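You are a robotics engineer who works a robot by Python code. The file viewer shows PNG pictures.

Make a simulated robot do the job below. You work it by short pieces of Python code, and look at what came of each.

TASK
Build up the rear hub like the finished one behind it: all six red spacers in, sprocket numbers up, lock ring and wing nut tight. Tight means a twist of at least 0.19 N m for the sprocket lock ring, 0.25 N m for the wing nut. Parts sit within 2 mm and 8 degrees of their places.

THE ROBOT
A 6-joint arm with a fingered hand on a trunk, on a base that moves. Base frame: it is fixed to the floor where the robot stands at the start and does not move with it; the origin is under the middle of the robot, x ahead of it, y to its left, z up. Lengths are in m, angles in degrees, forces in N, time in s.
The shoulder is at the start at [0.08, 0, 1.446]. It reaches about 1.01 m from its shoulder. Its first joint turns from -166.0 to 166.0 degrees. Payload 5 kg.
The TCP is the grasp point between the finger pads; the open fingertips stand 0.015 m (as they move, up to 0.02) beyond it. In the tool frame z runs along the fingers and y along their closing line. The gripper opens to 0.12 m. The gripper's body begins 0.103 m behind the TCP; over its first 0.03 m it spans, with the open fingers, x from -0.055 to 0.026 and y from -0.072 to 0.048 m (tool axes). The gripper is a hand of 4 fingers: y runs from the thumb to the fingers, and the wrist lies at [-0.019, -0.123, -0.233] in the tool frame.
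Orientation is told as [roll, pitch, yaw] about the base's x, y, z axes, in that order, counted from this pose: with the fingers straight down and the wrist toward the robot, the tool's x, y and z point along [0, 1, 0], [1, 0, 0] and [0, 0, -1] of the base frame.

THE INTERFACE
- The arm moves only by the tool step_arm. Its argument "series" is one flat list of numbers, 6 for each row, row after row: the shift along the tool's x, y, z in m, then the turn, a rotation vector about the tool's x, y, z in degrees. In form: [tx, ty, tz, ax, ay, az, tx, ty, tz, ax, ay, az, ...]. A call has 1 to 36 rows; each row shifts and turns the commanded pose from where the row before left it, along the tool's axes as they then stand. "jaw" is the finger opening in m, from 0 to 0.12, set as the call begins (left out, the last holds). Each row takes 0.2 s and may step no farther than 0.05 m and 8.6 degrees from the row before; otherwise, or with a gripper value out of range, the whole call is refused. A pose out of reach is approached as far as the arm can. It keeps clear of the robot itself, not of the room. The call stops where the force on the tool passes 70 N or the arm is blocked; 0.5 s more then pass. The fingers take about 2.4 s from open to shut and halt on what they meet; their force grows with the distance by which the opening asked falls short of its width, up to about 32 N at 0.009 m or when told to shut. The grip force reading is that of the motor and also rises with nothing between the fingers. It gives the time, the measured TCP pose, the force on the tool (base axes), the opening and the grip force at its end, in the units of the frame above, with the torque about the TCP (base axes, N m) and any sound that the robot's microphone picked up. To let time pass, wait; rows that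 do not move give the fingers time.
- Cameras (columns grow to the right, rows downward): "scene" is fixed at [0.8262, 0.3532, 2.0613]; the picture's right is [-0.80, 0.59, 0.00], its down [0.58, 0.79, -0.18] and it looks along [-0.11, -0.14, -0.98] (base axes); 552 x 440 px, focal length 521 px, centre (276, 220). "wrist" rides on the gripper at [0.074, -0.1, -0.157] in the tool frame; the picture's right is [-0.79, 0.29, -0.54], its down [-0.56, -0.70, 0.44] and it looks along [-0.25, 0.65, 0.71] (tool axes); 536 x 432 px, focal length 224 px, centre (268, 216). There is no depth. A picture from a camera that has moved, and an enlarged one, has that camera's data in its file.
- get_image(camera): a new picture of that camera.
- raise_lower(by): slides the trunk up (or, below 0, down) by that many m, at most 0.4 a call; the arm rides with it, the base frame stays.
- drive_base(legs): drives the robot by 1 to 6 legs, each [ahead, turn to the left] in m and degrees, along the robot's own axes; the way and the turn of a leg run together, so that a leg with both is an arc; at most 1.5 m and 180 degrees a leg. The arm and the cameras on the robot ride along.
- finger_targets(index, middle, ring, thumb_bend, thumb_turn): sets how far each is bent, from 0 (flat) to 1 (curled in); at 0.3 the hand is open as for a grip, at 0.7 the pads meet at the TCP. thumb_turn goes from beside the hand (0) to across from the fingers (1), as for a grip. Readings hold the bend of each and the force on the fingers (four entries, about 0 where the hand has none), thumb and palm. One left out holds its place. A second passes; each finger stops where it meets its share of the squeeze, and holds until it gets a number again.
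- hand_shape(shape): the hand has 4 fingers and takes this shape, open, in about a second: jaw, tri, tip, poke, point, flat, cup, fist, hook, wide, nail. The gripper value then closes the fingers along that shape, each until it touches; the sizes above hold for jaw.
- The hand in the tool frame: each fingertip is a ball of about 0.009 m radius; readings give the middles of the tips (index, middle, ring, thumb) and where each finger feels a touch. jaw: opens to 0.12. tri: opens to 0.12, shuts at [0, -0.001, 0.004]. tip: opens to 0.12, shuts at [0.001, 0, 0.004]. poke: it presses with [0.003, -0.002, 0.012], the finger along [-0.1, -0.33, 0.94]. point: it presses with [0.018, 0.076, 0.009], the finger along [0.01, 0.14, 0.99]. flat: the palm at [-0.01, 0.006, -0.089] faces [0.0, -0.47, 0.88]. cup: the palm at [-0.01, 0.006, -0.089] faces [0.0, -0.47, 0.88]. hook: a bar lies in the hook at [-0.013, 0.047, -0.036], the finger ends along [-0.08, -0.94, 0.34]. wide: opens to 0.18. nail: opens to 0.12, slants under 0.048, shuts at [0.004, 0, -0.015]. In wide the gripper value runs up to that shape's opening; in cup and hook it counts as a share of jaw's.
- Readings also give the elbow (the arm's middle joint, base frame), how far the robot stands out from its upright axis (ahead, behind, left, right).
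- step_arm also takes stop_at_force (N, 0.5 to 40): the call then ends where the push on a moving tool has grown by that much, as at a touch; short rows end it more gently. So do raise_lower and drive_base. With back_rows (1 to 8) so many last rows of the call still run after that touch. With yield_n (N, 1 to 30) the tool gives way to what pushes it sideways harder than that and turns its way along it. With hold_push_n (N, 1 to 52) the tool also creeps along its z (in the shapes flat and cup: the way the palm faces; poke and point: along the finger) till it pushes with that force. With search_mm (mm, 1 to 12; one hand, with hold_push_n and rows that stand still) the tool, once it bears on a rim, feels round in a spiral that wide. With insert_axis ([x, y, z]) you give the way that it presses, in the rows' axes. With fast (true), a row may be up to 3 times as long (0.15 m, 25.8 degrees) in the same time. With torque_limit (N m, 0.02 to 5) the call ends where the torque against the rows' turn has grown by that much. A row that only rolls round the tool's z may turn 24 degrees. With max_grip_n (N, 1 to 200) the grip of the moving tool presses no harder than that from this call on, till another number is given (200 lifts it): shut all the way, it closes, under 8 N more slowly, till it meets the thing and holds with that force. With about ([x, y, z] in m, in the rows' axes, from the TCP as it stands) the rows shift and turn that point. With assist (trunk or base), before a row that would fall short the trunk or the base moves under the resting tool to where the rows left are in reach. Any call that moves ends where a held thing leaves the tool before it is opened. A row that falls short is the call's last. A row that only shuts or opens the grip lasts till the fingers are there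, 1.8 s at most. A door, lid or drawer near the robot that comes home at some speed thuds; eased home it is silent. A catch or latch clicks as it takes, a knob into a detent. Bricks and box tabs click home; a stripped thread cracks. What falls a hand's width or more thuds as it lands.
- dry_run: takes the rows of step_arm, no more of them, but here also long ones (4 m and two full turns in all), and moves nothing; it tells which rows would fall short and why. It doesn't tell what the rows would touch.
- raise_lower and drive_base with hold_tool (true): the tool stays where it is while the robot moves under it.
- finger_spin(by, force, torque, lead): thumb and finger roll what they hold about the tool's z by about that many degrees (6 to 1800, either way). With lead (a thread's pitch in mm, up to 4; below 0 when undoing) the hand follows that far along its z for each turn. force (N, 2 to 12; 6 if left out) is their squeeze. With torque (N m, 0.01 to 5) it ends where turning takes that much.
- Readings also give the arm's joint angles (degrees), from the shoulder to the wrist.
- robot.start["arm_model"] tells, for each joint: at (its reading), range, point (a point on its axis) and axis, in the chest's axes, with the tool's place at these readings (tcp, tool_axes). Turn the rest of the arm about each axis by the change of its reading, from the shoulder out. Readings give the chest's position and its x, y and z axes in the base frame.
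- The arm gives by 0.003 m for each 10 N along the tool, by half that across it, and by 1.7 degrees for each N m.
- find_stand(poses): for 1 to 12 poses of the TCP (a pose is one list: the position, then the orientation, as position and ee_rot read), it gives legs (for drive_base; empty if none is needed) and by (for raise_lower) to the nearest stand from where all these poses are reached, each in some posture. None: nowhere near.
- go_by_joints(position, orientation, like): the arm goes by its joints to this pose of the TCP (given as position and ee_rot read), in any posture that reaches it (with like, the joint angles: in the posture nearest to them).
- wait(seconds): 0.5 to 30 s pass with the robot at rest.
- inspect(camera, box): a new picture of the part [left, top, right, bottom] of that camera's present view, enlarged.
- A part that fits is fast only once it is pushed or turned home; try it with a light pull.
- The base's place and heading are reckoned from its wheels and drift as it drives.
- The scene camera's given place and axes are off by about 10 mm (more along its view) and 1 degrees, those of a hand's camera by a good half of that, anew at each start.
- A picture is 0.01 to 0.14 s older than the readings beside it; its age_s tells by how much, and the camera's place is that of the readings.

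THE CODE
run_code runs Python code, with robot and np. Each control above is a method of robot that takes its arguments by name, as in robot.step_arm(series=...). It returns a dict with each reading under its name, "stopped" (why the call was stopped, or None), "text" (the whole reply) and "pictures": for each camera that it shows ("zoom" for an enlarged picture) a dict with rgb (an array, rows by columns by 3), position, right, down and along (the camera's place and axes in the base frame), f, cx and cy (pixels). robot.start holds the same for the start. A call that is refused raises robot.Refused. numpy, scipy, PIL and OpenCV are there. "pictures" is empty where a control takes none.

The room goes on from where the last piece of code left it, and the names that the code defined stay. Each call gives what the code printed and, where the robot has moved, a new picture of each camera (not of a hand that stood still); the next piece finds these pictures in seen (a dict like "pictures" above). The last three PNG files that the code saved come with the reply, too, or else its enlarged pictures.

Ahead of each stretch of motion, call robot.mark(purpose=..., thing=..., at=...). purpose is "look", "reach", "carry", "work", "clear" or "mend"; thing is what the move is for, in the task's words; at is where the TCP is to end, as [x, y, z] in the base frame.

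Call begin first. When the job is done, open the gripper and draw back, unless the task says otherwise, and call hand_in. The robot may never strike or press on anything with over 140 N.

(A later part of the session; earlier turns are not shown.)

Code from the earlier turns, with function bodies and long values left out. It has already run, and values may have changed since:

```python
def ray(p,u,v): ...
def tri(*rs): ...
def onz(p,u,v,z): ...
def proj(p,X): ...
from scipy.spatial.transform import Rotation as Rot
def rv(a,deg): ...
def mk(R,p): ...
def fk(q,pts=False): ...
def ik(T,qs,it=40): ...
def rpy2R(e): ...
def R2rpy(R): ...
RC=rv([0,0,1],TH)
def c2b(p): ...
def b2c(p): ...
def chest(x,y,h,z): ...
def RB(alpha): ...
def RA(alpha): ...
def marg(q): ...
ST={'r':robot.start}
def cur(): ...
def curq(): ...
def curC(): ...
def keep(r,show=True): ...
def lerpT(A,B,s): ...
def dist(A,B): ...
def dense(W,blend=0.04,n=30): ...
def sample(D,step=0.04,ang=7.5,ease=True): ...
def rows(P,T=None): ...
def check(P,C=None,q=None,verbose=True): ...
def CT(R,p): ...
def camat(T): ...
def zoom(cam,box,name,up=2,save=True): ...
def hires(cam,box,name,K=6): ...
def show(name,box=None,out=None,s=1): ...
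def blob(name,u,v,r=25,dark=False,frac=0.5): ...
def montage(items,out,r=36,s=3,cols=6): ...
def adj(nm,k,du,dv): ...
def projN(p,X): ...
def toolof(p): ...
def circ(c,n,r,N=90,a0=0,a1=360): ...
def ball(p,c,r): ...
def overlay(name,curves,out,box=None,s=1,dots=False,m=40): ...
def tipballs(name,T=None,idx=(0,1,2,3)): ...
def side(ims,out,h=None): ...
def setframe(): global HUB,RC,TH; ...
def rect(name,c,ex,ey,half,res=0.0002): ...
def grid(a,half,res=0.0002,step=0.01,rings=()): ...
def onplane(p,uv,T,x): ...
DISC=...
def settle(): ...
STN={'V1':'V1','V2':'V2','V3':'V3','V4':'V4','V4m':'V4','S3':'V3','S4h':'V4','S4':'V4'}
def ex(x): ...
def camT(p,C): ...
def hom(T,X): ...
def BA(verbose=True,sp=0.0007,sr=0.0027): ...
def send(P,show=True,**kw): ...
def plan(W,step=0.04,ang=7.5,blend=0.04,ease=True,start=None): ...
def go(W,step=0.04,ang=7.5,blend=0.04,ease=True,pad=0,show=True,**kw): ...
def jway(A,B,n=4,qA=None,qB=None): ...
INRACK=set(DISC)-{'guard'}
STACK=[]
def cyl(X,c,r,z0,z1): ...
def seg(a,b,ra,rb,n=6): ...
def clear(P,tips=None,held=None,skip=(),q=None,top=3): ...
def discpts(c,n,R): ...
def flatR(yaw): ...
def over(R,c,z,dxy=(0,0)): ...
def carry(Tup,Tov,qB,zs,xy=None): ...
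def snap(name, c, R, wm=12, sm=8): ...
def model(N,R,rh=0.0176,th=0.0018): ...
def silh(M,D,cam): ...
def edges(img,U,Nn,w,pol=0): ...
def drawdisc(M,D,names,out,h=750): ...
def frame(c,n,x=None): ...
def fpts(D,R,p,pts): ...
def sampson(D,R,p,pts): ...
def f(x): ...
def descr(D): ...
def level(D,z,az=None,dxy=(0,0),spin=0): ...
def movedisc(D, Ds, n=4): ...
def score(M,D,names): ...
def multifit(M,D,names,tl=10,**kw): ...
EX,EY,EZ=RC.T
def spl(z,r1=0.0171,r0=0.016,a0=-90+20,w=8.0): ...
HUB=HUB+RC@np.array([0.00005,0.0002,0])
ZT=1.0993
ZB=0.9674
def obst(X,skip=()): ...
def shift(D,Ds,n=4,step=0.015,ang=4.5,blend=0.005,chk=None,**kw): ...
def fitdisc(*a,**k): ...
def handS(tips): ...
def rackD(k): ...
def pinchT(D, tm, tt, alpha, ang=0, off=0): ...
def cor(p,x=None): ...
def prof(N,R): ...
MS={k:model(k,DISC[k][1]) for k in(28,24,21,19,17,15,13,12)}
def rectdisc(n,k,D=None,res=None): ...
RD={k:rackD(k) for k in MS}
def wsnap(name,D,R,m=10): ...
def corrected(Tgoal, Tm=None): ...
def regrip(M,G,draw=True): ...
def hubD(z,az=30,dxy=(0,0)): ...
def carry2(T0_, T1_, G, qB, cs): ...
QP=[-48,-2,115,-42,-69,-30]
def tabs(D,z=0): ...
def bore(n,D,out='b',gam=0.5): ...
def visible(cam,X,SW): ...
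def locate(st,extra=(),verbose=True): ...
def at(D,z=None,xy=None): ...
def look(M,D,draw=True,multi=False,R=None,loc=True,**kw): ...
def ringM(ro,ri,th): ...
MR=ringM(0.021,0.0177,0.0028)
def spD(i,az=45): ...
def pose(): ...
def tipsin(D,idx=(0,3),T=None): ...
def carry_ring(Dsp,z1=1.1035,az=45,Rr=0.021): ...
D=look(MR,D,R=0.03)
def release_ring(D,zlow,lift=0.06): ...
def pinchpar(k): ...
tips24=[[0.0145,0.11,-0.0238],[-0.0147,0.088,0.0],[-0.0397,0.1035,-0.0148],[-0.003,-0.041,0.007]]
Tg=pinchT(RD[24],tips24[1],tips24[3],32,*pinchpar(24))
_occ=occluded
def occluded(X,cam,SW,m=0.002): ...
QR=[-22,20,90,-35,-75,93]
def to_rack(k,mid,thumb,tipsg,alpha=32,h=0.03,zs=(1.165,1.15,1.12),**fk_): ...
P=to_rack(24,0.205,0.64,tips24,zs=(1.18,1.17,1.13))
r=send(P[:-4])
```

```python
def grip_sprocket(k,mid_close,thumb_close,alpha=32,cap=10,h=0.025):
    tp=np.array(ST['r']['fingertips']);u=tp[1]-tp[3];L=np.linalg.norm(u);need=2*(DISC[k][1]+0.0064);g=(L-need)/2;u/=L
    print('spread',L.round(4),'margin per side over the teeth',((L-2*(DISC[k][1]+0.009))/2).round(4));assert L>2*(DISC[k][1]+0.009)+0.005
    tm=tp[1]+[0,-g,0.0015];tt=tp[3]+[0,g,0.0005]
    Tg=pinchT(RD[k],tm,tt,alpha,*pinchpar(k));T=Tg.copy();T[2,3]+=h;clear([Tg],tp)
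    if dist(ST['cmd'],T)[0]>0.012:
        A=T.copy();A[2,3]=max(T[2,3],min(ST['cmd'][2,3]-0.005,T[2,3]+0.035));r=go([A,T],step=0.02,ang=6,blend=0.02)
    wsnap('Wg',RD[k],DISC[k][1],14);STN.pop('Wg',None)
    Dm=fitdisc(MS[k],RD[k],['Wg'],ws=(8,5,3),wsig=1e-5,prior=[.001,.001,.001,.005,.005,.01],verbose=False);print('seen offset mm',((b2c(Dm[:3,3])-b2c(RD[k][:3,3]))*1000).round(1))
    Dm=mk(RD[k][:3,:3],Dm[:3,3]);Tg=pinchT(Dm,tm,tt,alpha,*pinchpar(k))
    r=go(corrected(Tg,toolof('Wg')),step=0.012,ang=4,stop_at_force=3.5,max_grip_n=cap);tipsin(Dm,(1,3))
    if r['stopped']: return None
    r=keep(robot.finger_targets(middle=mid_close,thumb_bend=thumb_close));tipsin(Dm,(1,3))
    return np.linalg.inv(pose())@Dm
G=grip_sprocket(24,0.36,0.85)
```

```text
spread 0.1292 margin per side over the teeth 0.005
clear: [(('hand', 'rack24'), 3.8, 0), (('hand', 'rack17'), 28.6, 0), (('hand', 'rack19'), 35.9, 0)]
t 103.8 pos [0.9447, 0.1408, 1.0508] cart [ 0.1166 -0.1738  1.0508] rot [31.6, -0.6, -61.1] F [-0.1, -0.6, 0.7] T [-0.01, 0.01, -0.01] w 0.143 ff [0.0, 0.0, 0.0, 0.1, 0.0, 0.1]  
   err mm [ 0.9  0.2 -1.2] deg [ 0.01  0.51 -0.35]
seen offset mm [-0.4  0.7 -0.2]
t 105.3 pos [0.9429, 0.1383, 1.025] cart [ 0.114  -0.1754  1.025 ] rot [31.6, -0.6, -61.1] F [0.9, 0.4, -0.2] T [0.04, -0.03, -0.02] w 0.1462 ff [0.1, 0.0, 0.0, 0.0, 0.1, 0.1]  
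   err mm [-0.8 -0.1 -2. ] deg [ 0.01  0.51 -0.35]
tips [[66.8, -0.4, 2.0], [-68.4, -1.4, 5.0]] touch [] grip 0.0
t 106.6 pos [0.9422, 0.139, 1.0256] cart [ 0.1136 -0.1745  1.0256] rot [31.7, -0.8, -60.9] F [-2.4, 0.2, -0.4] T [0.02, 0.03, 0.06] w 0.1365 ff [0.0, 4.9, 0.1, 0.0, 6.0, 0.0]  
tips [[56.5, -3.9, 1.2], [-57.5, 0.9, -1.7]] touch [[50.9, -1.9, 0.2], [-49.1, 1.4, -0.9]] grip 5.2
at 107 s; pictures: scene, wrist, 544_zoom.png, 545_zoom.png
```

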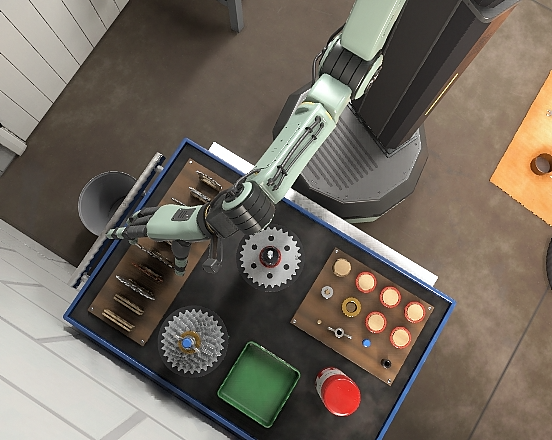

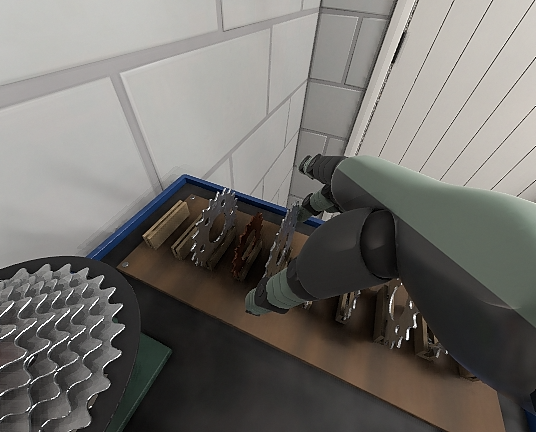

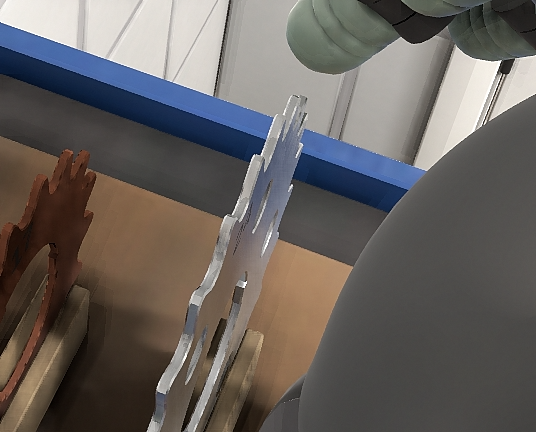

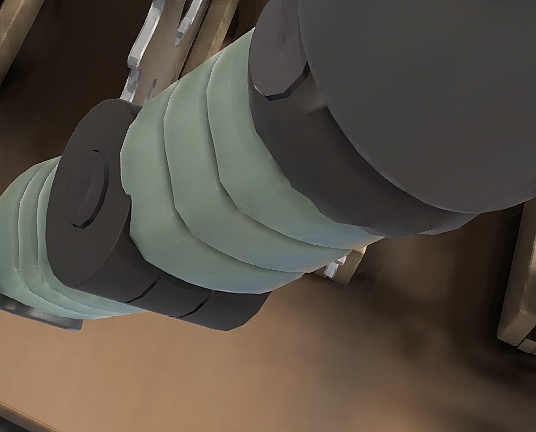

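```python
def lift_sprocket(k,G,up=0.05):
    robot.mark(purpose='carry',thing='sprocket %d'%k,at=[float(x) for x in (hubD(1.09)@np.linalg.inv(G))[:3,3]])
    A=ST['cmd'].copy();A[2,3]+=0.018;B=A.copy();B[2,3]+=up-0.018
    r=send(plan(A,step=0.007,ease=False)+plan(B,step=0.015,start=A));INRACK.discard(k)
    G2=regrip(MS[k],G);tipsin(cur()@G2,(1,3));return G2
G=lift_sprocket(24,G)
```

```text
t 108.6 pos [0.9427, 0.1394, 1.0687] cart [ 0.1142 -0.1743  1.0687] rot [31.6, -0.8, -61.0] F [-0.2, -0.9, 0.1] T [0.0, 0.02, 0.03] w 0.121 ff [0.1, 0.0, 0.0, 0.0, 0.1, 0.0] STOP stopped in row 7: the held thing left the tool; the commanded pose is now the measured one
moved in hand mm [ 0.517  -0.4932 -0.9236] deg [-0.3923 -2.2638  0.9905]
tips [[46.9, -3.9, 0.3], [-44.1, 2.4, 2.2]] touch [] grip 0.1
at 109 s; pictures: scene, wrist, a.png
```

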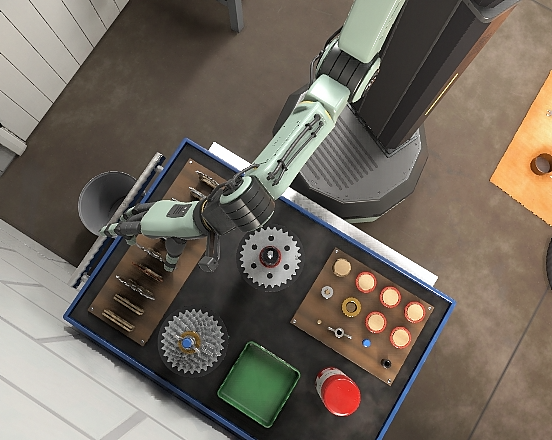

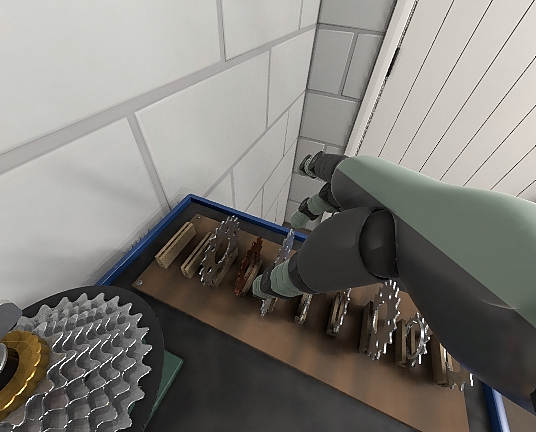

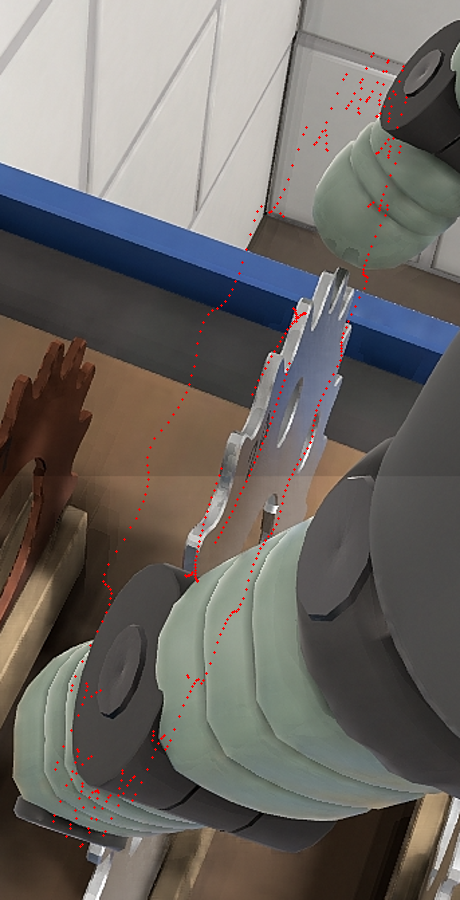

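```python
INRACK.add(24);print(ST['r']['text'])
wsnap('Wg',RD[24],0.06,14);hires('scene',[120,215,200,290],'Sg')
Dm=fitdisc(MS[24],RD[24],['Wg','Sg'],ws=(12,8,5,3),prior=[.003,.003,.003,.05,.05,.1],verbose=False);E=np.linalg.inv(RD[24])@Dm;print(E[:3,3]*1000,np.degrees(Rot.from_matrix(E[:3,:3]).as_rotvec()))
drawdisc(MS[24],Dm,['Wg','Sg'],'a',h=700)
```

```text
clock: 108.6
position: [0.9427, 0.1394, 1.0687]
ee_rot: [31.6, -0.8, -61.0]
ft_force: [-0.2, -0.9, 0.1]
ft_torque: [0.0, 0.02, 0.03]
width: 0.121
gripper_force: 0.1
shape: fingers
bend: [0.02, 0.29, 0.1, 0.32, 1.0]
finger forces: [0.1, 0.0, 0.0, 0.0, 0.1, 0.0]
fingertips: [[0.0151, 0.1118, -0.0268], [-0.0143, 0.0712, 0.006], [-0.0399, 0.1018, -0.0144], [-0.0012, -0.0191, 0.0071]]
joint angles: [-21.8, 18.5, 0.0, 93.8, -34.3, -78.3, 89.8]
elbow: [0.4567, 0.0607, 1.164]
joints allow a turn about the tool's z of: [100.0, -240.0]
trunk travel left (down, up): [-0.815, 0.025]
robot x, y, heading: [0.2238, 0.0005, -0.1]
stands out: [0.789, 0.296, 0.338, 0.338]
chest position: [0.2213, 0.0004, 1.5353]
chest axes: [[1.0, -0.0028, -0.0001], [0.0028, 1.0, -0.0001], [0.0001, 0.0001, 1.0]]
stopped in row 7: the held thing left the tool; the commanded pose is now the measured one
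[-0.1769  0.4789 -2.1393] [-0.7819  0.1398  0.9867]
at 109 s; pictures: a.png
```

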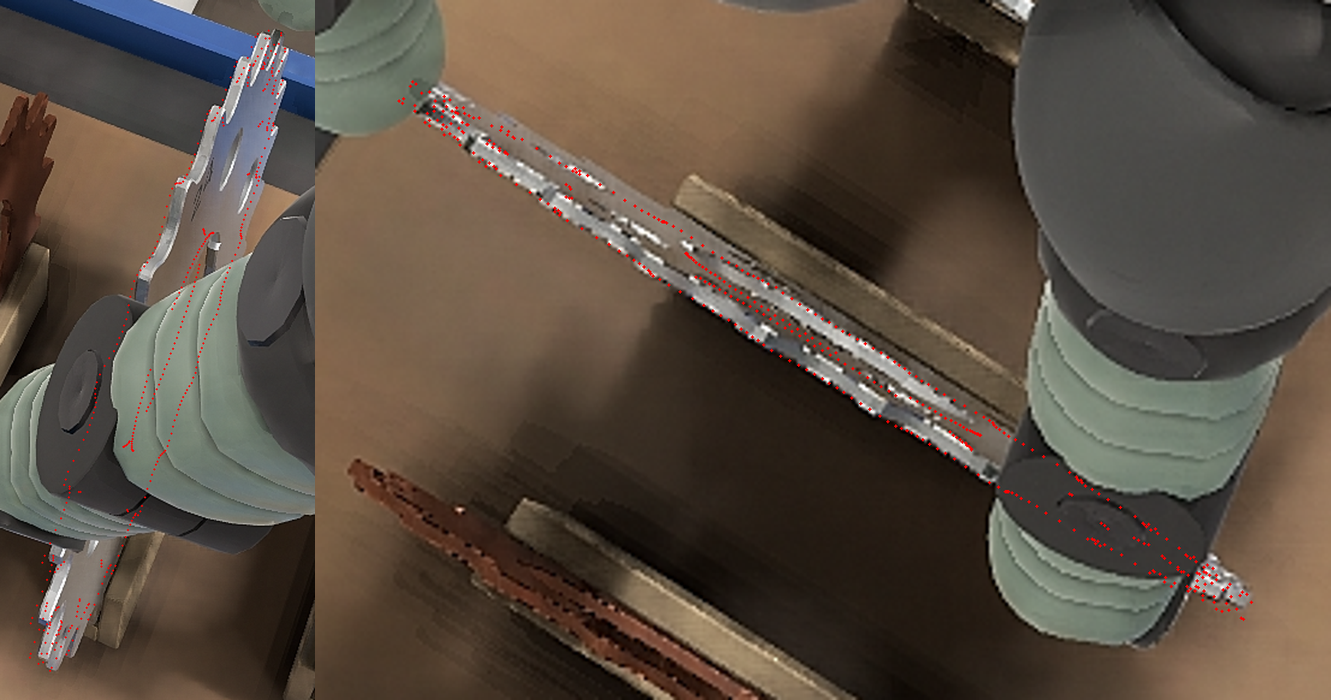

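```python
RD[24]=mk(RD[24][:3,:3]@rv([1,0,0],-2.0),c2b([0.1136+0.0019,-0.1992,ZB+0.0506]));print(RC.T@RD[24][:3,1])
robot.mark(purpose='mend',thing='sprocket 24',at=[float(x) for x in ST['cmd'][:3,3]-0.043*EZ])
r=keep(robot.finger_targets(middle=0.205,thumb_bend=0.63,thumb_turn=1.0));print(r['fingertips'])
T=ST['cmd'].copy();T[2,3]-=0.008
r=go(T,step=0.003,max_grip_n=200);print(r['fingertips'])
wsnap('Wg',RD[24],0.06,14)
P_,_=silh(MS[24],RD[24],cor('Wg'));overlay('Wg',[hom(RD[24],P_)],'a',s='fit',dots=True);
```

```text
[0.0349 0.     0.9994]
t 109.8 pos [0.9425, 0.1393, 1.0687] cart [ 0.114  -0.1743  1.0687] rot [31.6, -0.8, -61.0] F [-0.4, -0.5, 0.0] T [0.0, -0.01, 0.01] w 0.1318 ff [0.0, 0.0, 0.1, 0.1, 0.1, 0.0]  
[[0.0147, 0.1106, -0.0258], [-0.0139, 0.0898, 0.0006], [-0.0399, 0.1018, -0.0144], [-0.0012, -0.0304, 0.0078]]
t 111.1 pos [0.9435, 0.1385, 1.0611] cart [ 0.1146 -0.1754  1.0611] rot [31.6, -0.8, -61.0] F [-0.7, 1.4, 1.1] T [0.0, 0.02, -0.03] w 0.1418 ff [0.0, 0.1, 0.1, 0.1, 0.0, 0.0]  
   err mm [ 0.4 -1.1  0.4] deg [0. 0. 0.]
[[0.0147, 0.1106, -0.0258], [-0.0139, 0.0898, 0.0006], [-0.0399, 0.1018, -0.0144], [-0.0045, -0.0415, 0.0073]]
at 111 s; pictures: scene, wrist, a.png
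```

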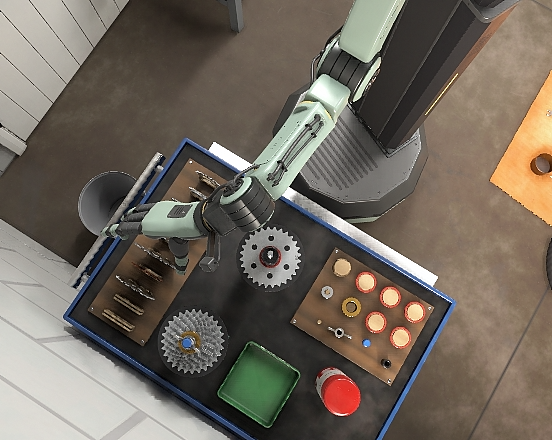

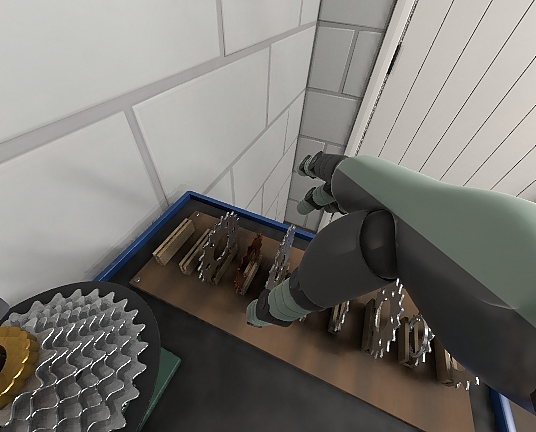

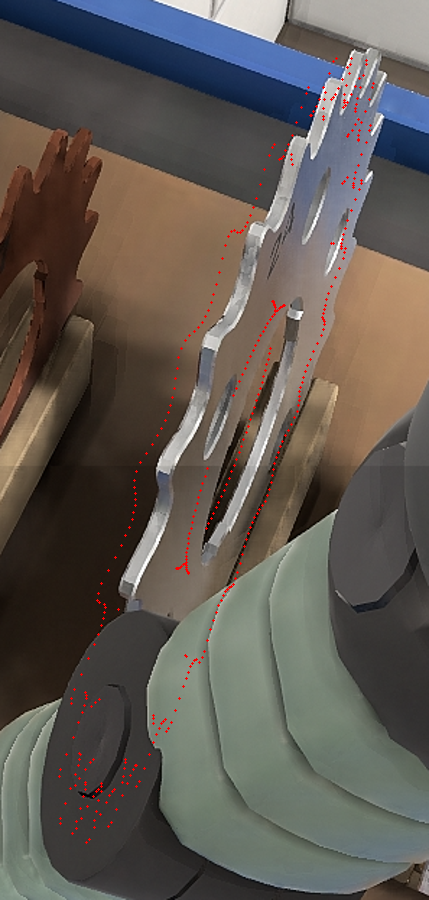

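```python
STN['Wg']='Wg';Tm=locate('Wg');hires('scene',[120,215,200,290],'Sg')
Dm=fitdisc(MS[24],rackD(24),['Wg','Sg'],ws=(12,8,5,3),prior=[.002,.002,.003,.05,.02,.05],verbose=False,wsig=0.0002);E=np.linalg.inv(rackD(24))@Dm;print(E[:3,3]*1000,np.degrees(Rot.from_matrix(E[:3,:3]).as_rotvec()))
drawdisc(MS[24],Dm,['Wg','Sg'],'a',h=600)
```

```text
locate ['rfl'] res 0.4 d mm [0.37 0.62 0.13]
[-0.372   0.1885 -2.1303] [-0.6435  0.4345  0.0222]
at 111 s; pictures: a.png
```

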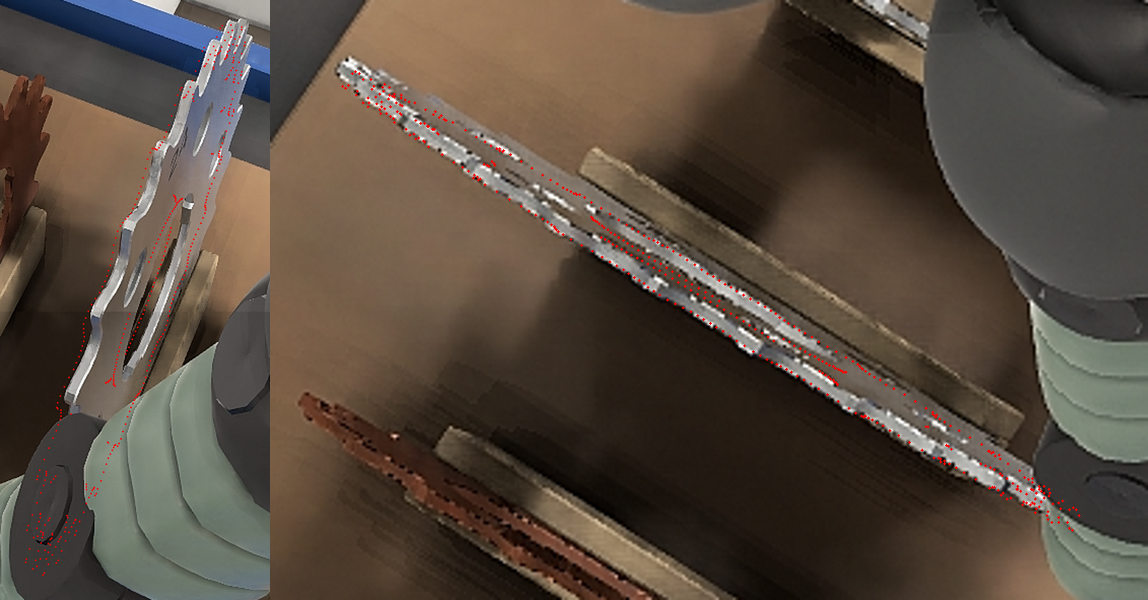

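```python
def rackfit(k,names,draw=True):
    R=DISC[k][1];best=[]
    for lean in np.arange(-4.5,4.6,0.75):
        for db in(-0.001,-0.0005,0,0.0005,0.001):
            E=rackD(k)@mk(rv([1,0,0],-lean),[0,0,-(db+R*np.sin(np.radians(lean)))]);best.append((score(MS[k],E,names),lean,db,E))
    best.sort(key=lambda b:-b[0]);print([(round(b[0],3),b[1],b[2]) for b in best[:4]])
    Dm=fitdisc(MS[k],best[0][3],names,ws=(4,3),prior=[.001,.0005,.0005,.01,.01,.02],verbose=False,wsig=0.0005)
    E=np.linalg.inv(rackD(k))@Dm;print('rack offset mm',(E[:3,3]*1000).round(1),'deg',np.degrees(Rot.from_matrix(E[:3,:3]).as_rotvec()).round(1))
    if draw: drawdisc(MS[k],Dm,names,'a',h=600)
    return Dm
Dm=rackfit(24,['Wg','Sg'])
```

```text
[(np.float64(1.227), np.float64(0.0), 0.0005), (np.float64(1.197), np.float64(-0.75), 0.001), (np.float64(1.182), np.float64(1.5), -0.0005), (np.float64(1.172), np.float64(1.5), 0)]
rack offset mm [ 0.5 -0.  -0.6] deg [-0.2  0.4 -0.7]
at 111 s; pictures: a.png
```

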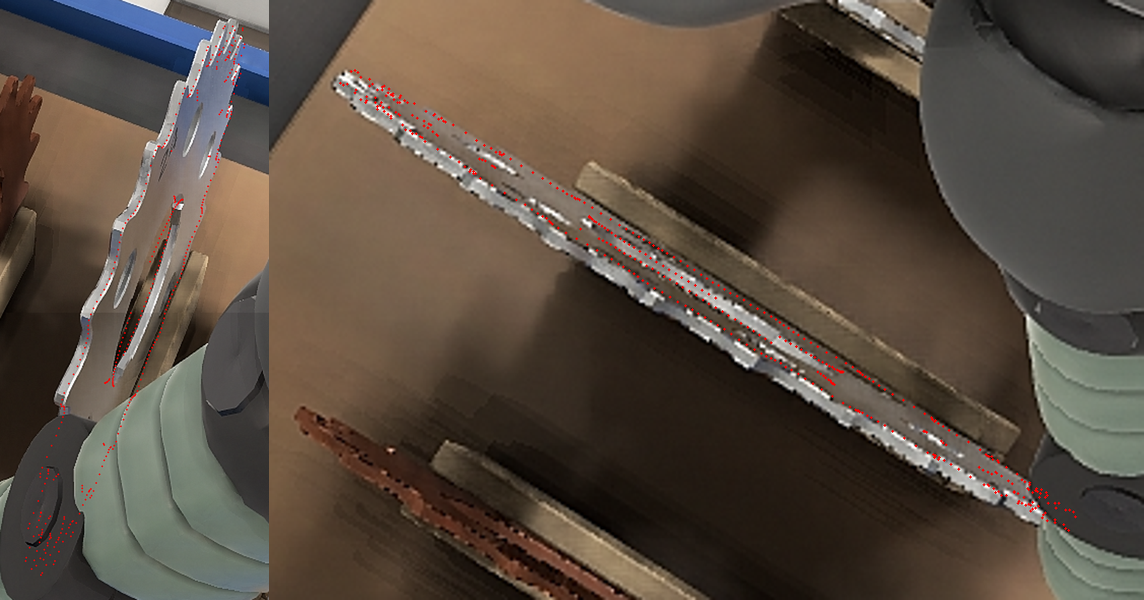

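```python
E0=rackD(24)@mk(rv([1,0,0],-1.7),[0,0,-0.001])
Dm=fitdisc(MS[24],E0,['Wg'],ws=(8,5,3),wsig=1e-5,prior=[.001,.0005,.001,.002,.002,.005],verbose=False);print((np.linalg.inv(rackD(24))@Dm)[:3,3]*1000)
Dm=mk(rackD(24)[:3,:3],Dm[:3,3])
tp=np.array(ST['r']['fingertips']);tm=np.array([-0.0142,0.0815,0.0035]);tt=np.array([-0.0035,-0.0325,0.0078])
Tg=pinchT(Dm,tm,tt,32,0,-0.001)
r=go(corrected(Tg,Tm),step=0.012,ang=4,stop_at_force=3.5);tipsin(Dm,(1,3))
r=keep(robot.finger_targets(middle=0.262,thumb_bend=0.735));tipsin(Dm,(1,3));print(r['fingertips'],r.get('mean force'))
show('Wg',None,'a',0.3)
```

```text
[ 1.2149  0.0209 -0.9643]
t 113.0 pos [0.9458, 0.1403, 1.025] cart [ 0.1174 -0.1747  1.025 ] rot [32.2, -0.9, -61.4] F [0.3, -0.1, -0.4] T [0.02, 0.0, -0.03] w 0.1417 ff [0.1, 0.0, 0.1, 0.0, 0.0, 0.0]  
   err mm [ 0.9  0.3 -0.5] deg [ 0.14 -0.14  0.04]
tips [[64.9, 0.5, -0.5], [-66.9, -2.2, 1.2]] touch [] grip 0.2
t 114.3 pos [0.9463, 0.1389, 1.0246] cart [ 0.1174 -0.1761  1.0246] rot [32.1, -1.1, -61.4] F [-0.7, -1.4, 0.6] T [-0.04, -0.01, 0.06] w 0.1369 ff [0.1, 8.1, 0.0, 0.0, 6.4, 0.0]  
tips [[54.6, -1.8, -0.4], [-60.4, -2.1, -1.3]] touch [[47.0, -1.5, -0.2], [-52.1, 1.7, -1.1]] grip 7.1
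[[0.0147, 0.1106, -0.0258], [-0.0139, 0.0781, 0.0029], [-0.0399, 0.1018, -0.0144], [-0.0024, -0.0363, 0.0079]] [-0.17, -0.29, -0.11]
at 114 s; pictures: scene, wrist, a.png
```

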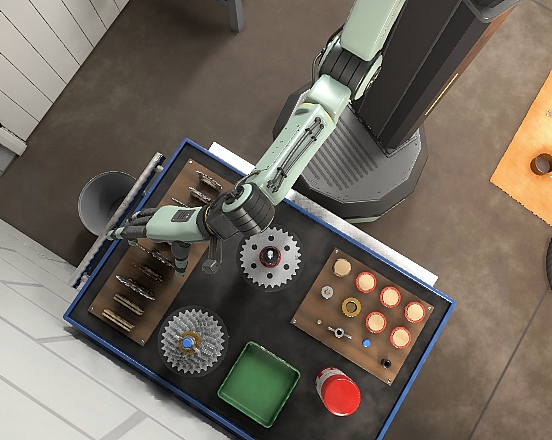

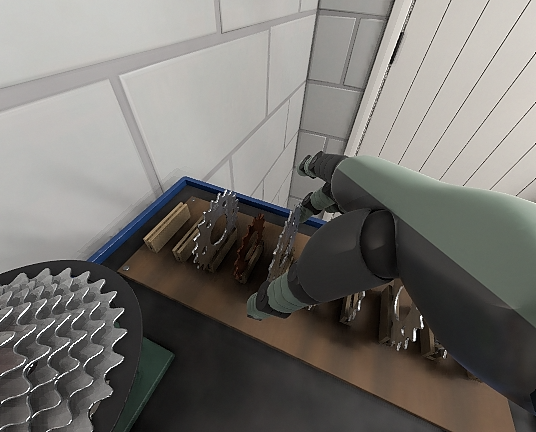

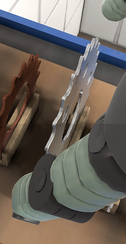

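```python
def G_from_touch(Dm):
    r=ST['r'];Di=np.linalg.inv(Dm)@cur();t=[hom(Di,np.array(x)) for x in r['touch'] if x is not None]
    return np.linalg.inv(pose())@Dm@mk(np.eye(3),[(t[0][0]+t[-1][0])/2,0,0])
G=lift_sprocket(24,G_from_touch(Dm))
```

```text
t 116.1 pos [0.9447, 0.1381, 1.0764] cart [ 0.1156 -0.1763  1.0764] rot [32.3, -1.0, -61.5] F [0.0, 0.8, -1.3] T [0.02, 0.03, 0.01] w 0.1375 ff [0.0, 7.2, 0.0, 0.0, 7.3, 0.1]  
   err mm [-0.9 -1.3  0.9] deg [ 0.05 -0.25 -0.06]
moved in hand mm [ 2.0352  0.0628 -0.2457] deg [0.2663 2.9726 0.1742]
tips [[50.6, -4.4, 1.8], [-62.0, 2.5, -11.6]] touch [[45.4, -4.3, 1.8], [-54.8, 7.9, -5.2]] grip 7.4
at 116 s; pictures: scene, wrist, a.png
```

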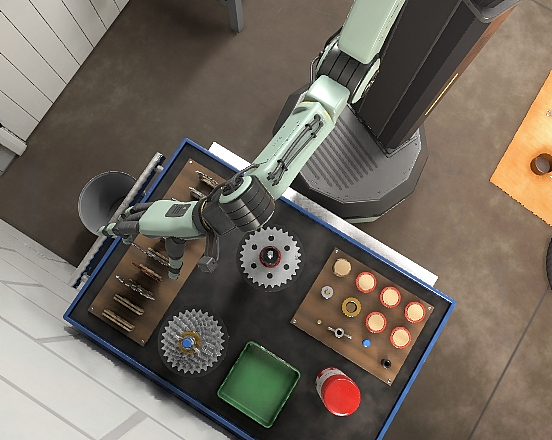

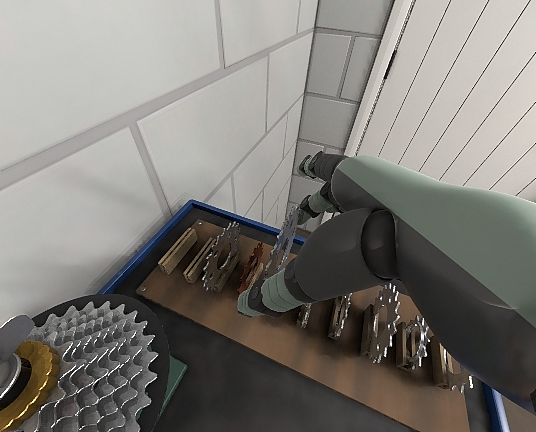

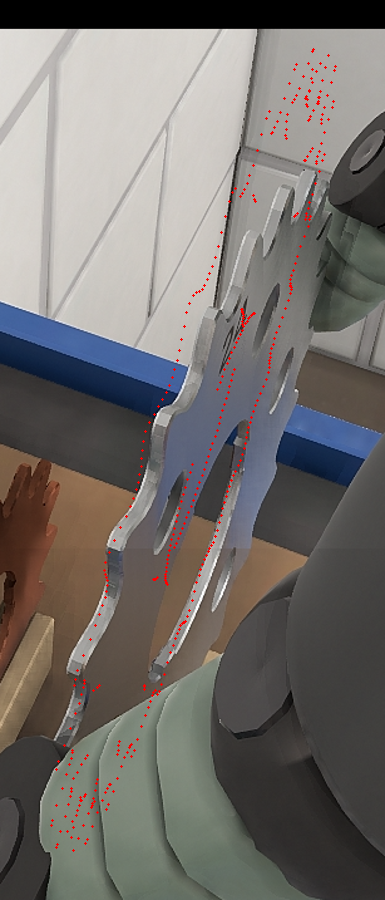

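```python
r=ST['r'];print(r['fingertips'],r['touch'],r['bend'])
hires('wrist',[225,185,335,330],'Wg');STN.pop('Wg',None);hires('scene',[105,205,200,295],'Sg')
Dg=cur()@G;best=[]
rng=np.random.default_rng(0)
for i in range(14):
    E=Dg@ex(np.r_[-0.005+rng.normal()*0.002,rng.uniform(-0.018,0),rng.uniform(-0.005,0),np.radians([rng.normal()*3,rng.uniform(-7,0),rng.uniform(-7,7)])])
    E=fitdisc(MS[24],E,['Wg','Sg'],ws=(16,9,5),verbose=False);best.append((score(MS[24],E,['Wg','Sg']),E))
best.sort(key=lambda b:-b[0]);print([round(b[0],2) for b in best]);D=fitdisc(MS[24],best[0][1],['Wg','Sg'],ws=(5,3))
drawdisc(MS[24],D,['Wg','Sg'],'a',h=700);tipsin(D,(1,3));E=np.linalg.inv(rackD(24))@D;print(E[:3,3]*1000,np.degrees(Rot.from_matrix(E[:3,:3]).as_rotvec()))
```

```text
[[0.0147, 0.1106, -0.0258], [-0.0135, 0.0744, 0.0055], [-0.0399, 0.1018, -0.0144], [0.0069, -0.0373, 0.0082]] [None, [-0.0132, 0.0692, 0.0055], None, [0.004, -0.0303, 0.0001]] [0.03, 0.27, 0.1, 0.1, 0.99]
[np.float64(1.24), np.float64(1.07), np.float64(1.07), np.float64(1.04), np.float64(1.02), np.float64(1.02), np.float64(0.97), np.float64(0.97), np.float64(0.96), np.float64(0.94), np.float64(0.93), np.float64(0.93), np.float64(0.93), np.float64(0.88)]
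at [ 116.54 -194.61 1067.71] tilt [-88.22  22.15] az 269.18 inl [(250, 0.84), (324, 0.67)] woff [ 0.21 -0.64  0.1 ] bias [ 0.1   0.35  0.13 -0.29]
tips [[56.8, 1.1, 1.3], [-56.7, 1.9, -4.7]] touch [[51.6, 0.9, 1.6], [-49.3, 7.6, 1.4]] grip 7.4
[-4.5929 49.7107 -2.9389] [-1.756  -0.7701 -3.058 ]
at 116 s; pictures: a.png
```

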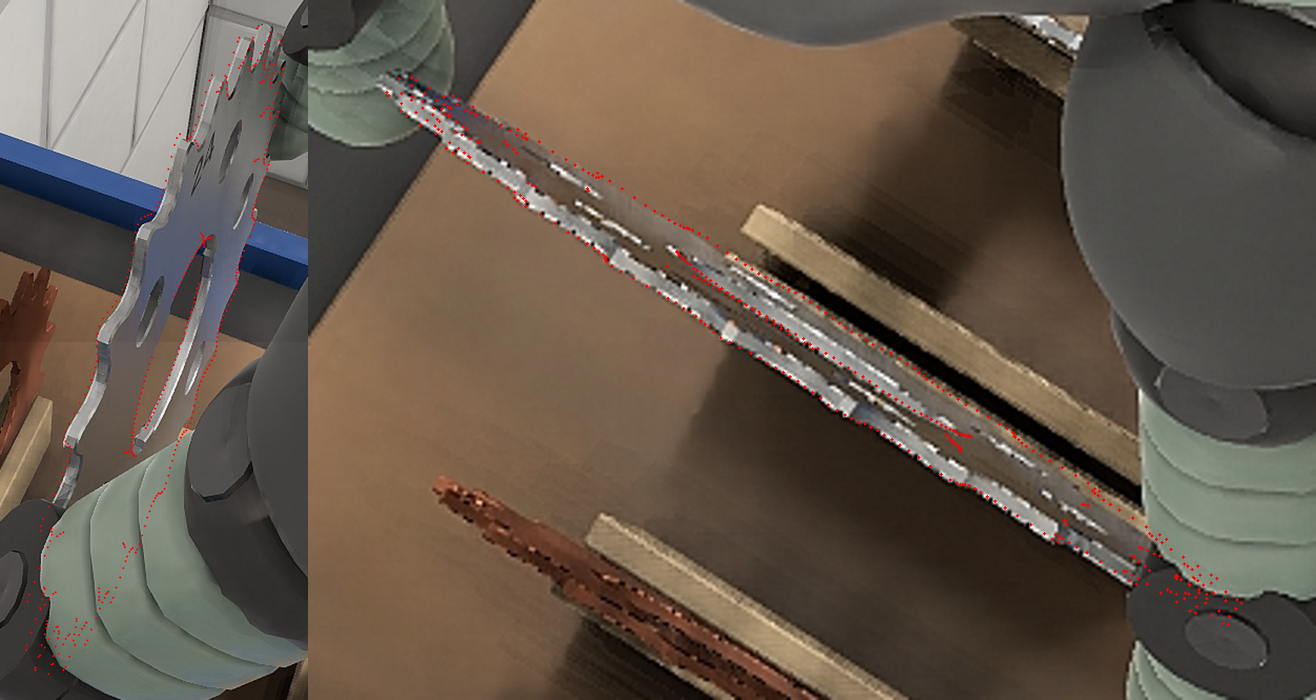

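```python
G=np.linalg.inv(toolof('Wg'))@fitdisc(MS[24],D,['Wg'],ws=(5,3),wsig=1e-5,prior=[.001,.001,.001,.02,.02,.02],verbose=False)
T=ST['cmd'].copy();T[2,3]+=0.04
r=go(T,step=0.016);print(r['fingertips'],r['touch'])
G=regrip(MS[24],G);tipsin(cur()@G,(1,3))
```

```text
t 117.4 pos [0.9454, 0.1391, 1.1171] cart [ 0.1166 -0.1756  1.1171] rot [32.3, -1.0, -61.5] F [-0.6, -0.3, -0.4] T [0.02, 0.03, -0.01] w 0.1375 ff [0.0, 7.2, 0.1, 0.0, 7.3, 0.0]  
   err mm [ 0.1 -0.7  1.6] deg [ 0.05 -0.25 -0.06]
[[0.0147, 0.1106, -0.0258], [-0.0135, 0.0744, 0.0055], [-0.0399, 0.1018, -0.0144], [0.0069, -0.0373, 0.0082]] [None, [-0.0138, 0.0678, 0.0059], None, [0.0034, -0.0302, 0.0003]]
moved in hand mm [-0.0287  0.0488 -0.0199] deg [-0.0556 -0.0153  0.1146]
tips [[54.9, -2.0, -0.8], [-58.5, 2.4, -6.2]] touch [[48.3, -2.8, -0.0], [-50.8, 7.4, 0.2]] grip 7.6
at 117 s; pictures: scene, wrist, a.png
```

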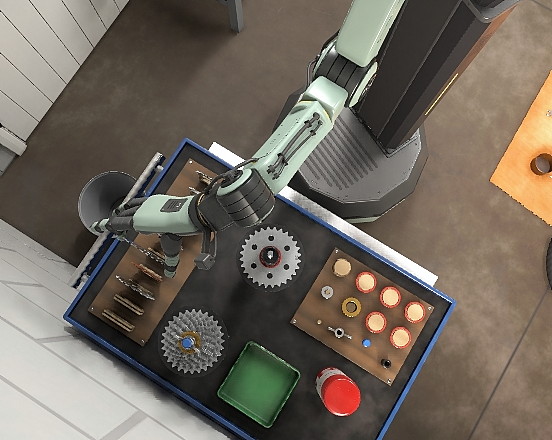

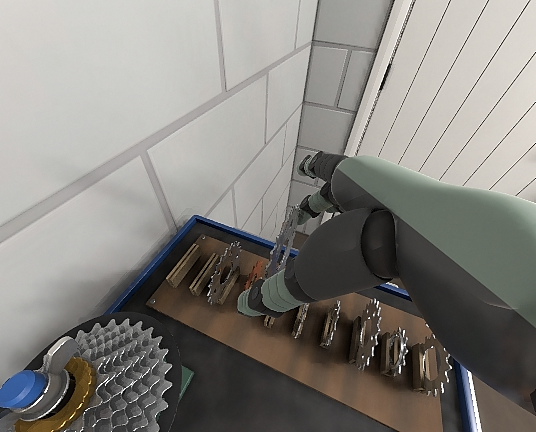

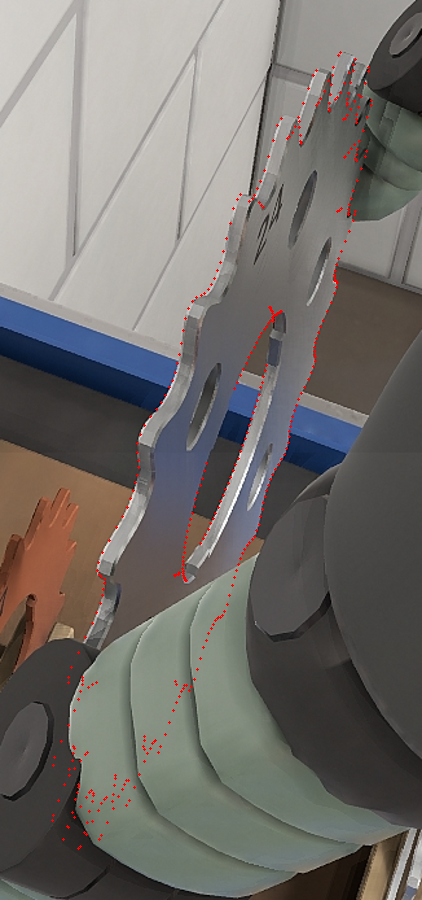

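```python
def carry_sprocket(k,G,z1=1.106,az=30):
    Gi=np.linalg.inv(G);c=b2c((ST['cmd']@G)[:3,3]);R=DISC[k][1]
    Tov=hubD(1.165,az)@Gi;zt=1.15+R*0.7
    cs=[(c[0]*(1-s),c[1]*(1-s),z) for s,z in((0.15,max(c[2]+0.03,zt-0.03)),(0.45,zt),(0.78,zt))]
    W=carry2(ST['cmd'],Tov,G,QP,cs)+[hubD(z1,az)@Gi]
    P=plan(W,step=0.028,ang=6.5,blend=0.035);m,e=check(P);clear(P[:-3],held=hom(G,discpts([0,0,0],[0,0,1],R)),top=3);return P
P=carry_sprocket(24,G)
```

```text
rows 25 margin 22 err 0.0 maxdq 7.1 end q [-48.   0. 119. -38. -73. -36.]
clear: [(('held', 'axle'), 21.1, 21), (('held', 'rack17'), 40.2, 0), (('held', 'rackrust'), 42.5, 0)]
at 117 s; pictures: none, as the robot has not moved
```

```python
r=send(P[:-3]);print(r['fingertips'])
D=look(MS[24],pose()@G,multi=True,tl=5);tipsin(D,(1,3))
```

```text
t 122.3 pos [0.756, 0.2401, 1.1594] cart [-0.0186 -0.0089  1.1594] rot [-54.1, 4.4, 52.5] F [0.1, -0.7, -0.4] T [0.01, 0.0, 0.02] w 0.1374 ff [0.0, 7.3, 0.0, 0.0, 7.5, 0.1]  
   err mm [-0.4 -0.9  0.6] deg [ 0.24  0.01 -0.26]
[[0.0147, 0.1106, -0.0258], [-0.0135, 0.0744, 0.0055], [-0.0399, 0.1018, -0.0144], [0.0068, -0.0374, 0.0075]]
locate ['rnl', 'b4', 'hL', 'hR'] res 6.1 d mm [ 0.2   0.43 -0.64]
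at [   2.21   -6.83 1159.67] tilt [ 0.15 -6.18] az 26.53 inl [(274, 0.84), (334, 0.87)] woff [-0.06 -0.63  0.04] bias [-0.02  0.1  -0.05  0.06]
tips [[55.8, -1.0, -0.8], [-57.7, 2.8, -4.9]] touch [[50.5, -1.3, -1.0], [-49.8, 8.3, -0.2]] grip 6.9
at 122 s; pictures: scene, wrist, a.png
```

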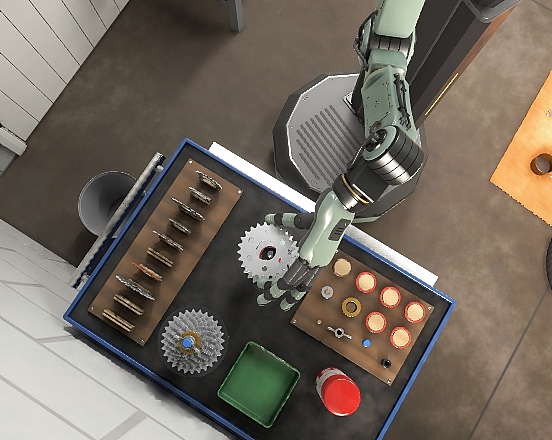

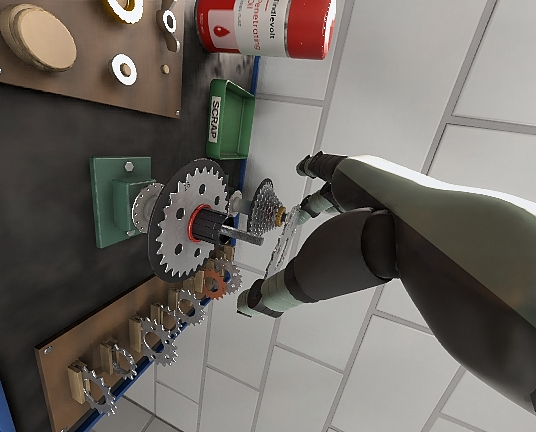

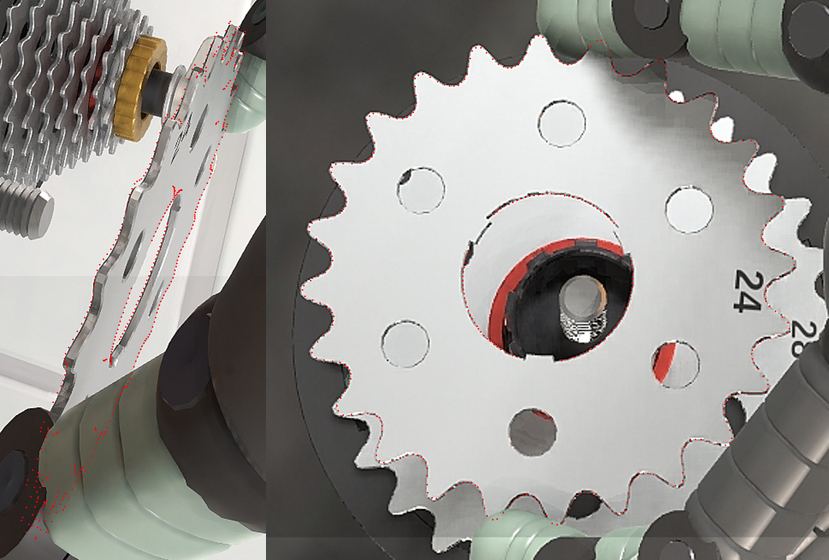

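```python
D=shift(D,[hubD(1.143),hubD(1.103)],step=0.016,ang=3.5)
D=look(MS[24],D)
```

```text
t 124.0 pos [0.7528, 0.2451, 1.1017] cart [-0.0196 -0.0031  1.1017] rot [-59.6, 7.3, 55.3] F [0.2, -0.2, -0.7] T [-0.01, 0.03, 0.01] w 0.1374 ff [0.1, 7.3, 0.0, 0.0, 7.3, 0.0]  
   err mm [ 0.7 -0.6 -0.5] deg [ 0.23 -0.   -0.24]
locate ['rnl', 'b1', 'b4', 'hL'] res 0.4 d mm [ 0.23  0.33 -0.  ]
at [   1.      0.46 1101.87] tilt [ 0.45 -0.79] az 29.89 inl [(247, 0.86), (389, 0.96)] woff [-0.03 -0.29 -0.01] bias [-0.13  0.06 -0.23  0.25]
at 124 s; pictures: scene, wrist, a.png
```

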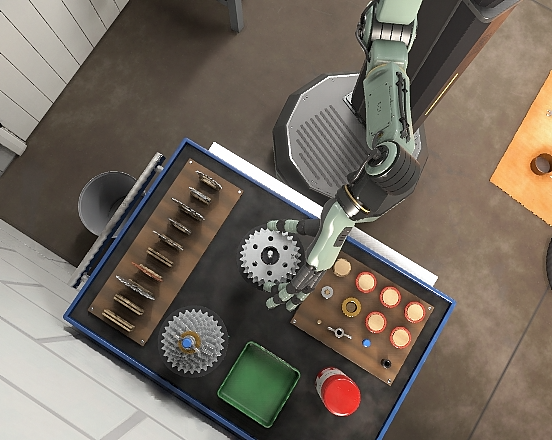

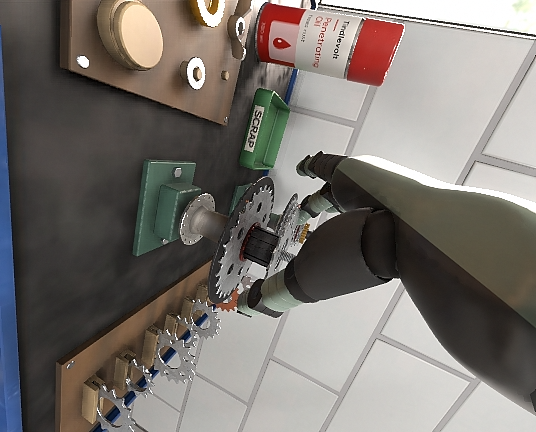

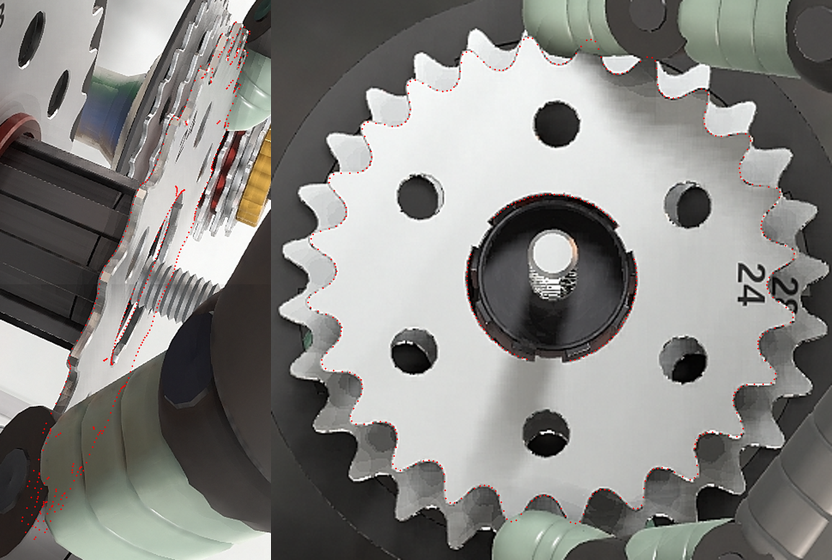

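```python
def insert(M,D,zhover,zin,R=None,F=3,gain=1.0):
    c=b2c(D[:3,3]);xy=c[:2]*(1-gain)
    D=shift(D,[at(D,min(c[2],zhover+0.0006) if c[2]>zhover else zhover,xy),at(D,zin,xy)],step=0.0016,ang=1,blend=0.0002,stop_at_force=F)
    if ST['r']['stopped']: D=at(D,zhover,xy)
    return look(M,D,R=R)
D=insert(MS[24],D,1.101,1.0955)
```

```text
t 125.9 pos [0.7517, 0.2444, 1.095] cart [-0.0209 -0.0033  1.095 ] rot [-59.5, 7.4, 55.4] F [-0.4, -0.3, -0.6] T [-0.03, 0.01, -0.01] w 0.1372 ff [0.0, 7.5, 0.1, 0.0, 7.4, 0.0]  
   err mm [ 0.4 -0.4 -0.8] deg [ 0.26  0.13 -0.15]
locate ['rnl', 'b1', 'b4', 'hL'] res 0.5 d mm [ 0.04  0.56 -0.52]
at [   0.17   -0.08 1096.65] tilt [-0.12 -0.97] az 29.95 inl [(229, 0.52), (364, 0.95)] woff [-0.03 -0.22 -0.01] bias [-0.21  0.03 -0.1  -0.05]
at 126 s; pictures: scene, wrist, a.png
```

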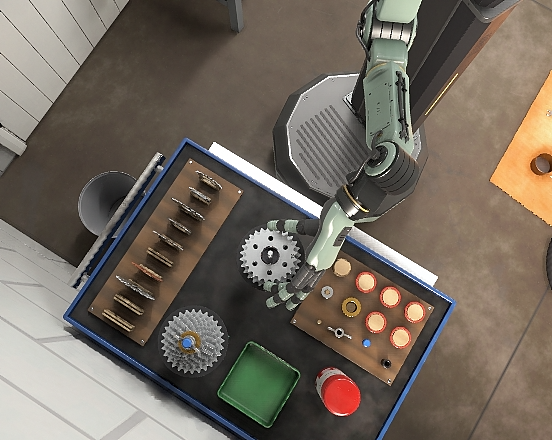

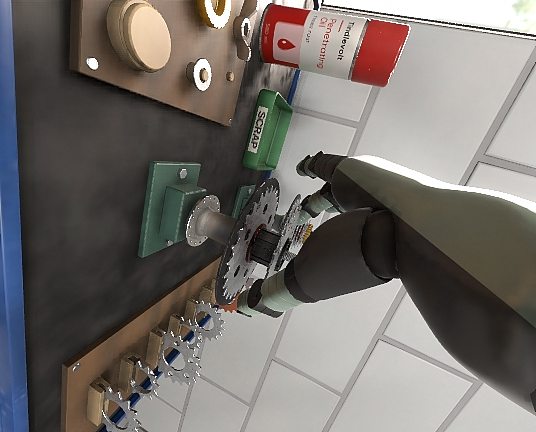

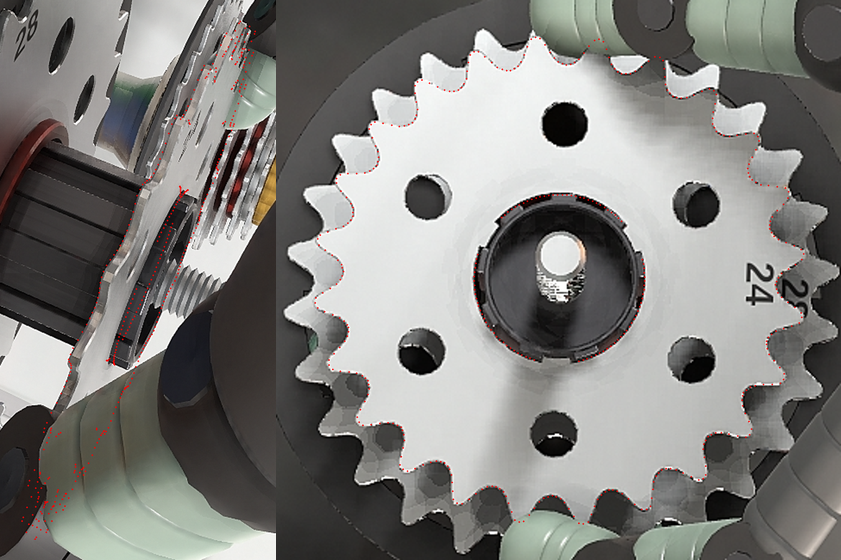

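```python
def release_sprocket(k,D,dz,mid,thumb,zseat):
    c=b2c(D[:3,3])
    if dz>0: D=shift(D,at(D,c[2]-dz,(0,0)),step=0.004,ang=1,stop_at_force=3)
    robot.mark(purpose='clear',thing='sprocket %d'%k,at=[float(x) for x in ST['cmd'][:3,3]+0.03*EZ])
    r=keep(robot.finger_targets(middle=mid,thumb_bend=thumb));print(r['fingertips'])
    D=look(MS[k],hubD(zseat));STACK.append((DISC[k][1],zseat));return D
D=release_sprocket(24,D,0.008,0.2,0.6,1.0718)
```

```text
t 127.0 pos [0.7519, 0.2448, 1.0884] cart [-0.0206 -0.003   1.0884] rot [-59.5, 7.4, 55.4] F [-0.6, -0.5, 0.0] T [-0.02, -0.01, -0.01] w 0.1372 ff [0.0, 7.2, 0.0, 0.0, 7.5, 0.1]  
   err mm [ 0.9 -0.2  0.6] deg [ 0.26  0.13 -0.15]
t 127.9 pos [0.752, 0.2449, 1.0888] cart [-0.0204 -0.0029  1.0888] rot [-59.5, 7.4, 55.4] F [-0.9, 0.3, 0.1] T [-0.01, -0.02, -0.01] w 0.1589 ff [0.0, 0.0, 0.0, 0.0, 0.0, 0.1]  
[[0.0147, 0.1106, -0.0258], [-0.0133, 0.0892, 0.0012], [-0.0399, 0.1018, -0.0144], [-0.0048, -0.0579, 0.0044]]
locate ['rnl', 'b1', 'b4', 'hL', 'mL'] res 0.6 d mm [-0.01 -0.   -0.12]
at [   0.08    0.03 1071.79] tilt [ 0.14 -0.16] az 29.74 inl [(321, 0.81), (390, 0.97)] woff [-0.06 -0.29 -0.01] bias [-0.18  0.06 -0.33 -0.01]
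at 128 s; pictures: scene, wrist, a.png
```

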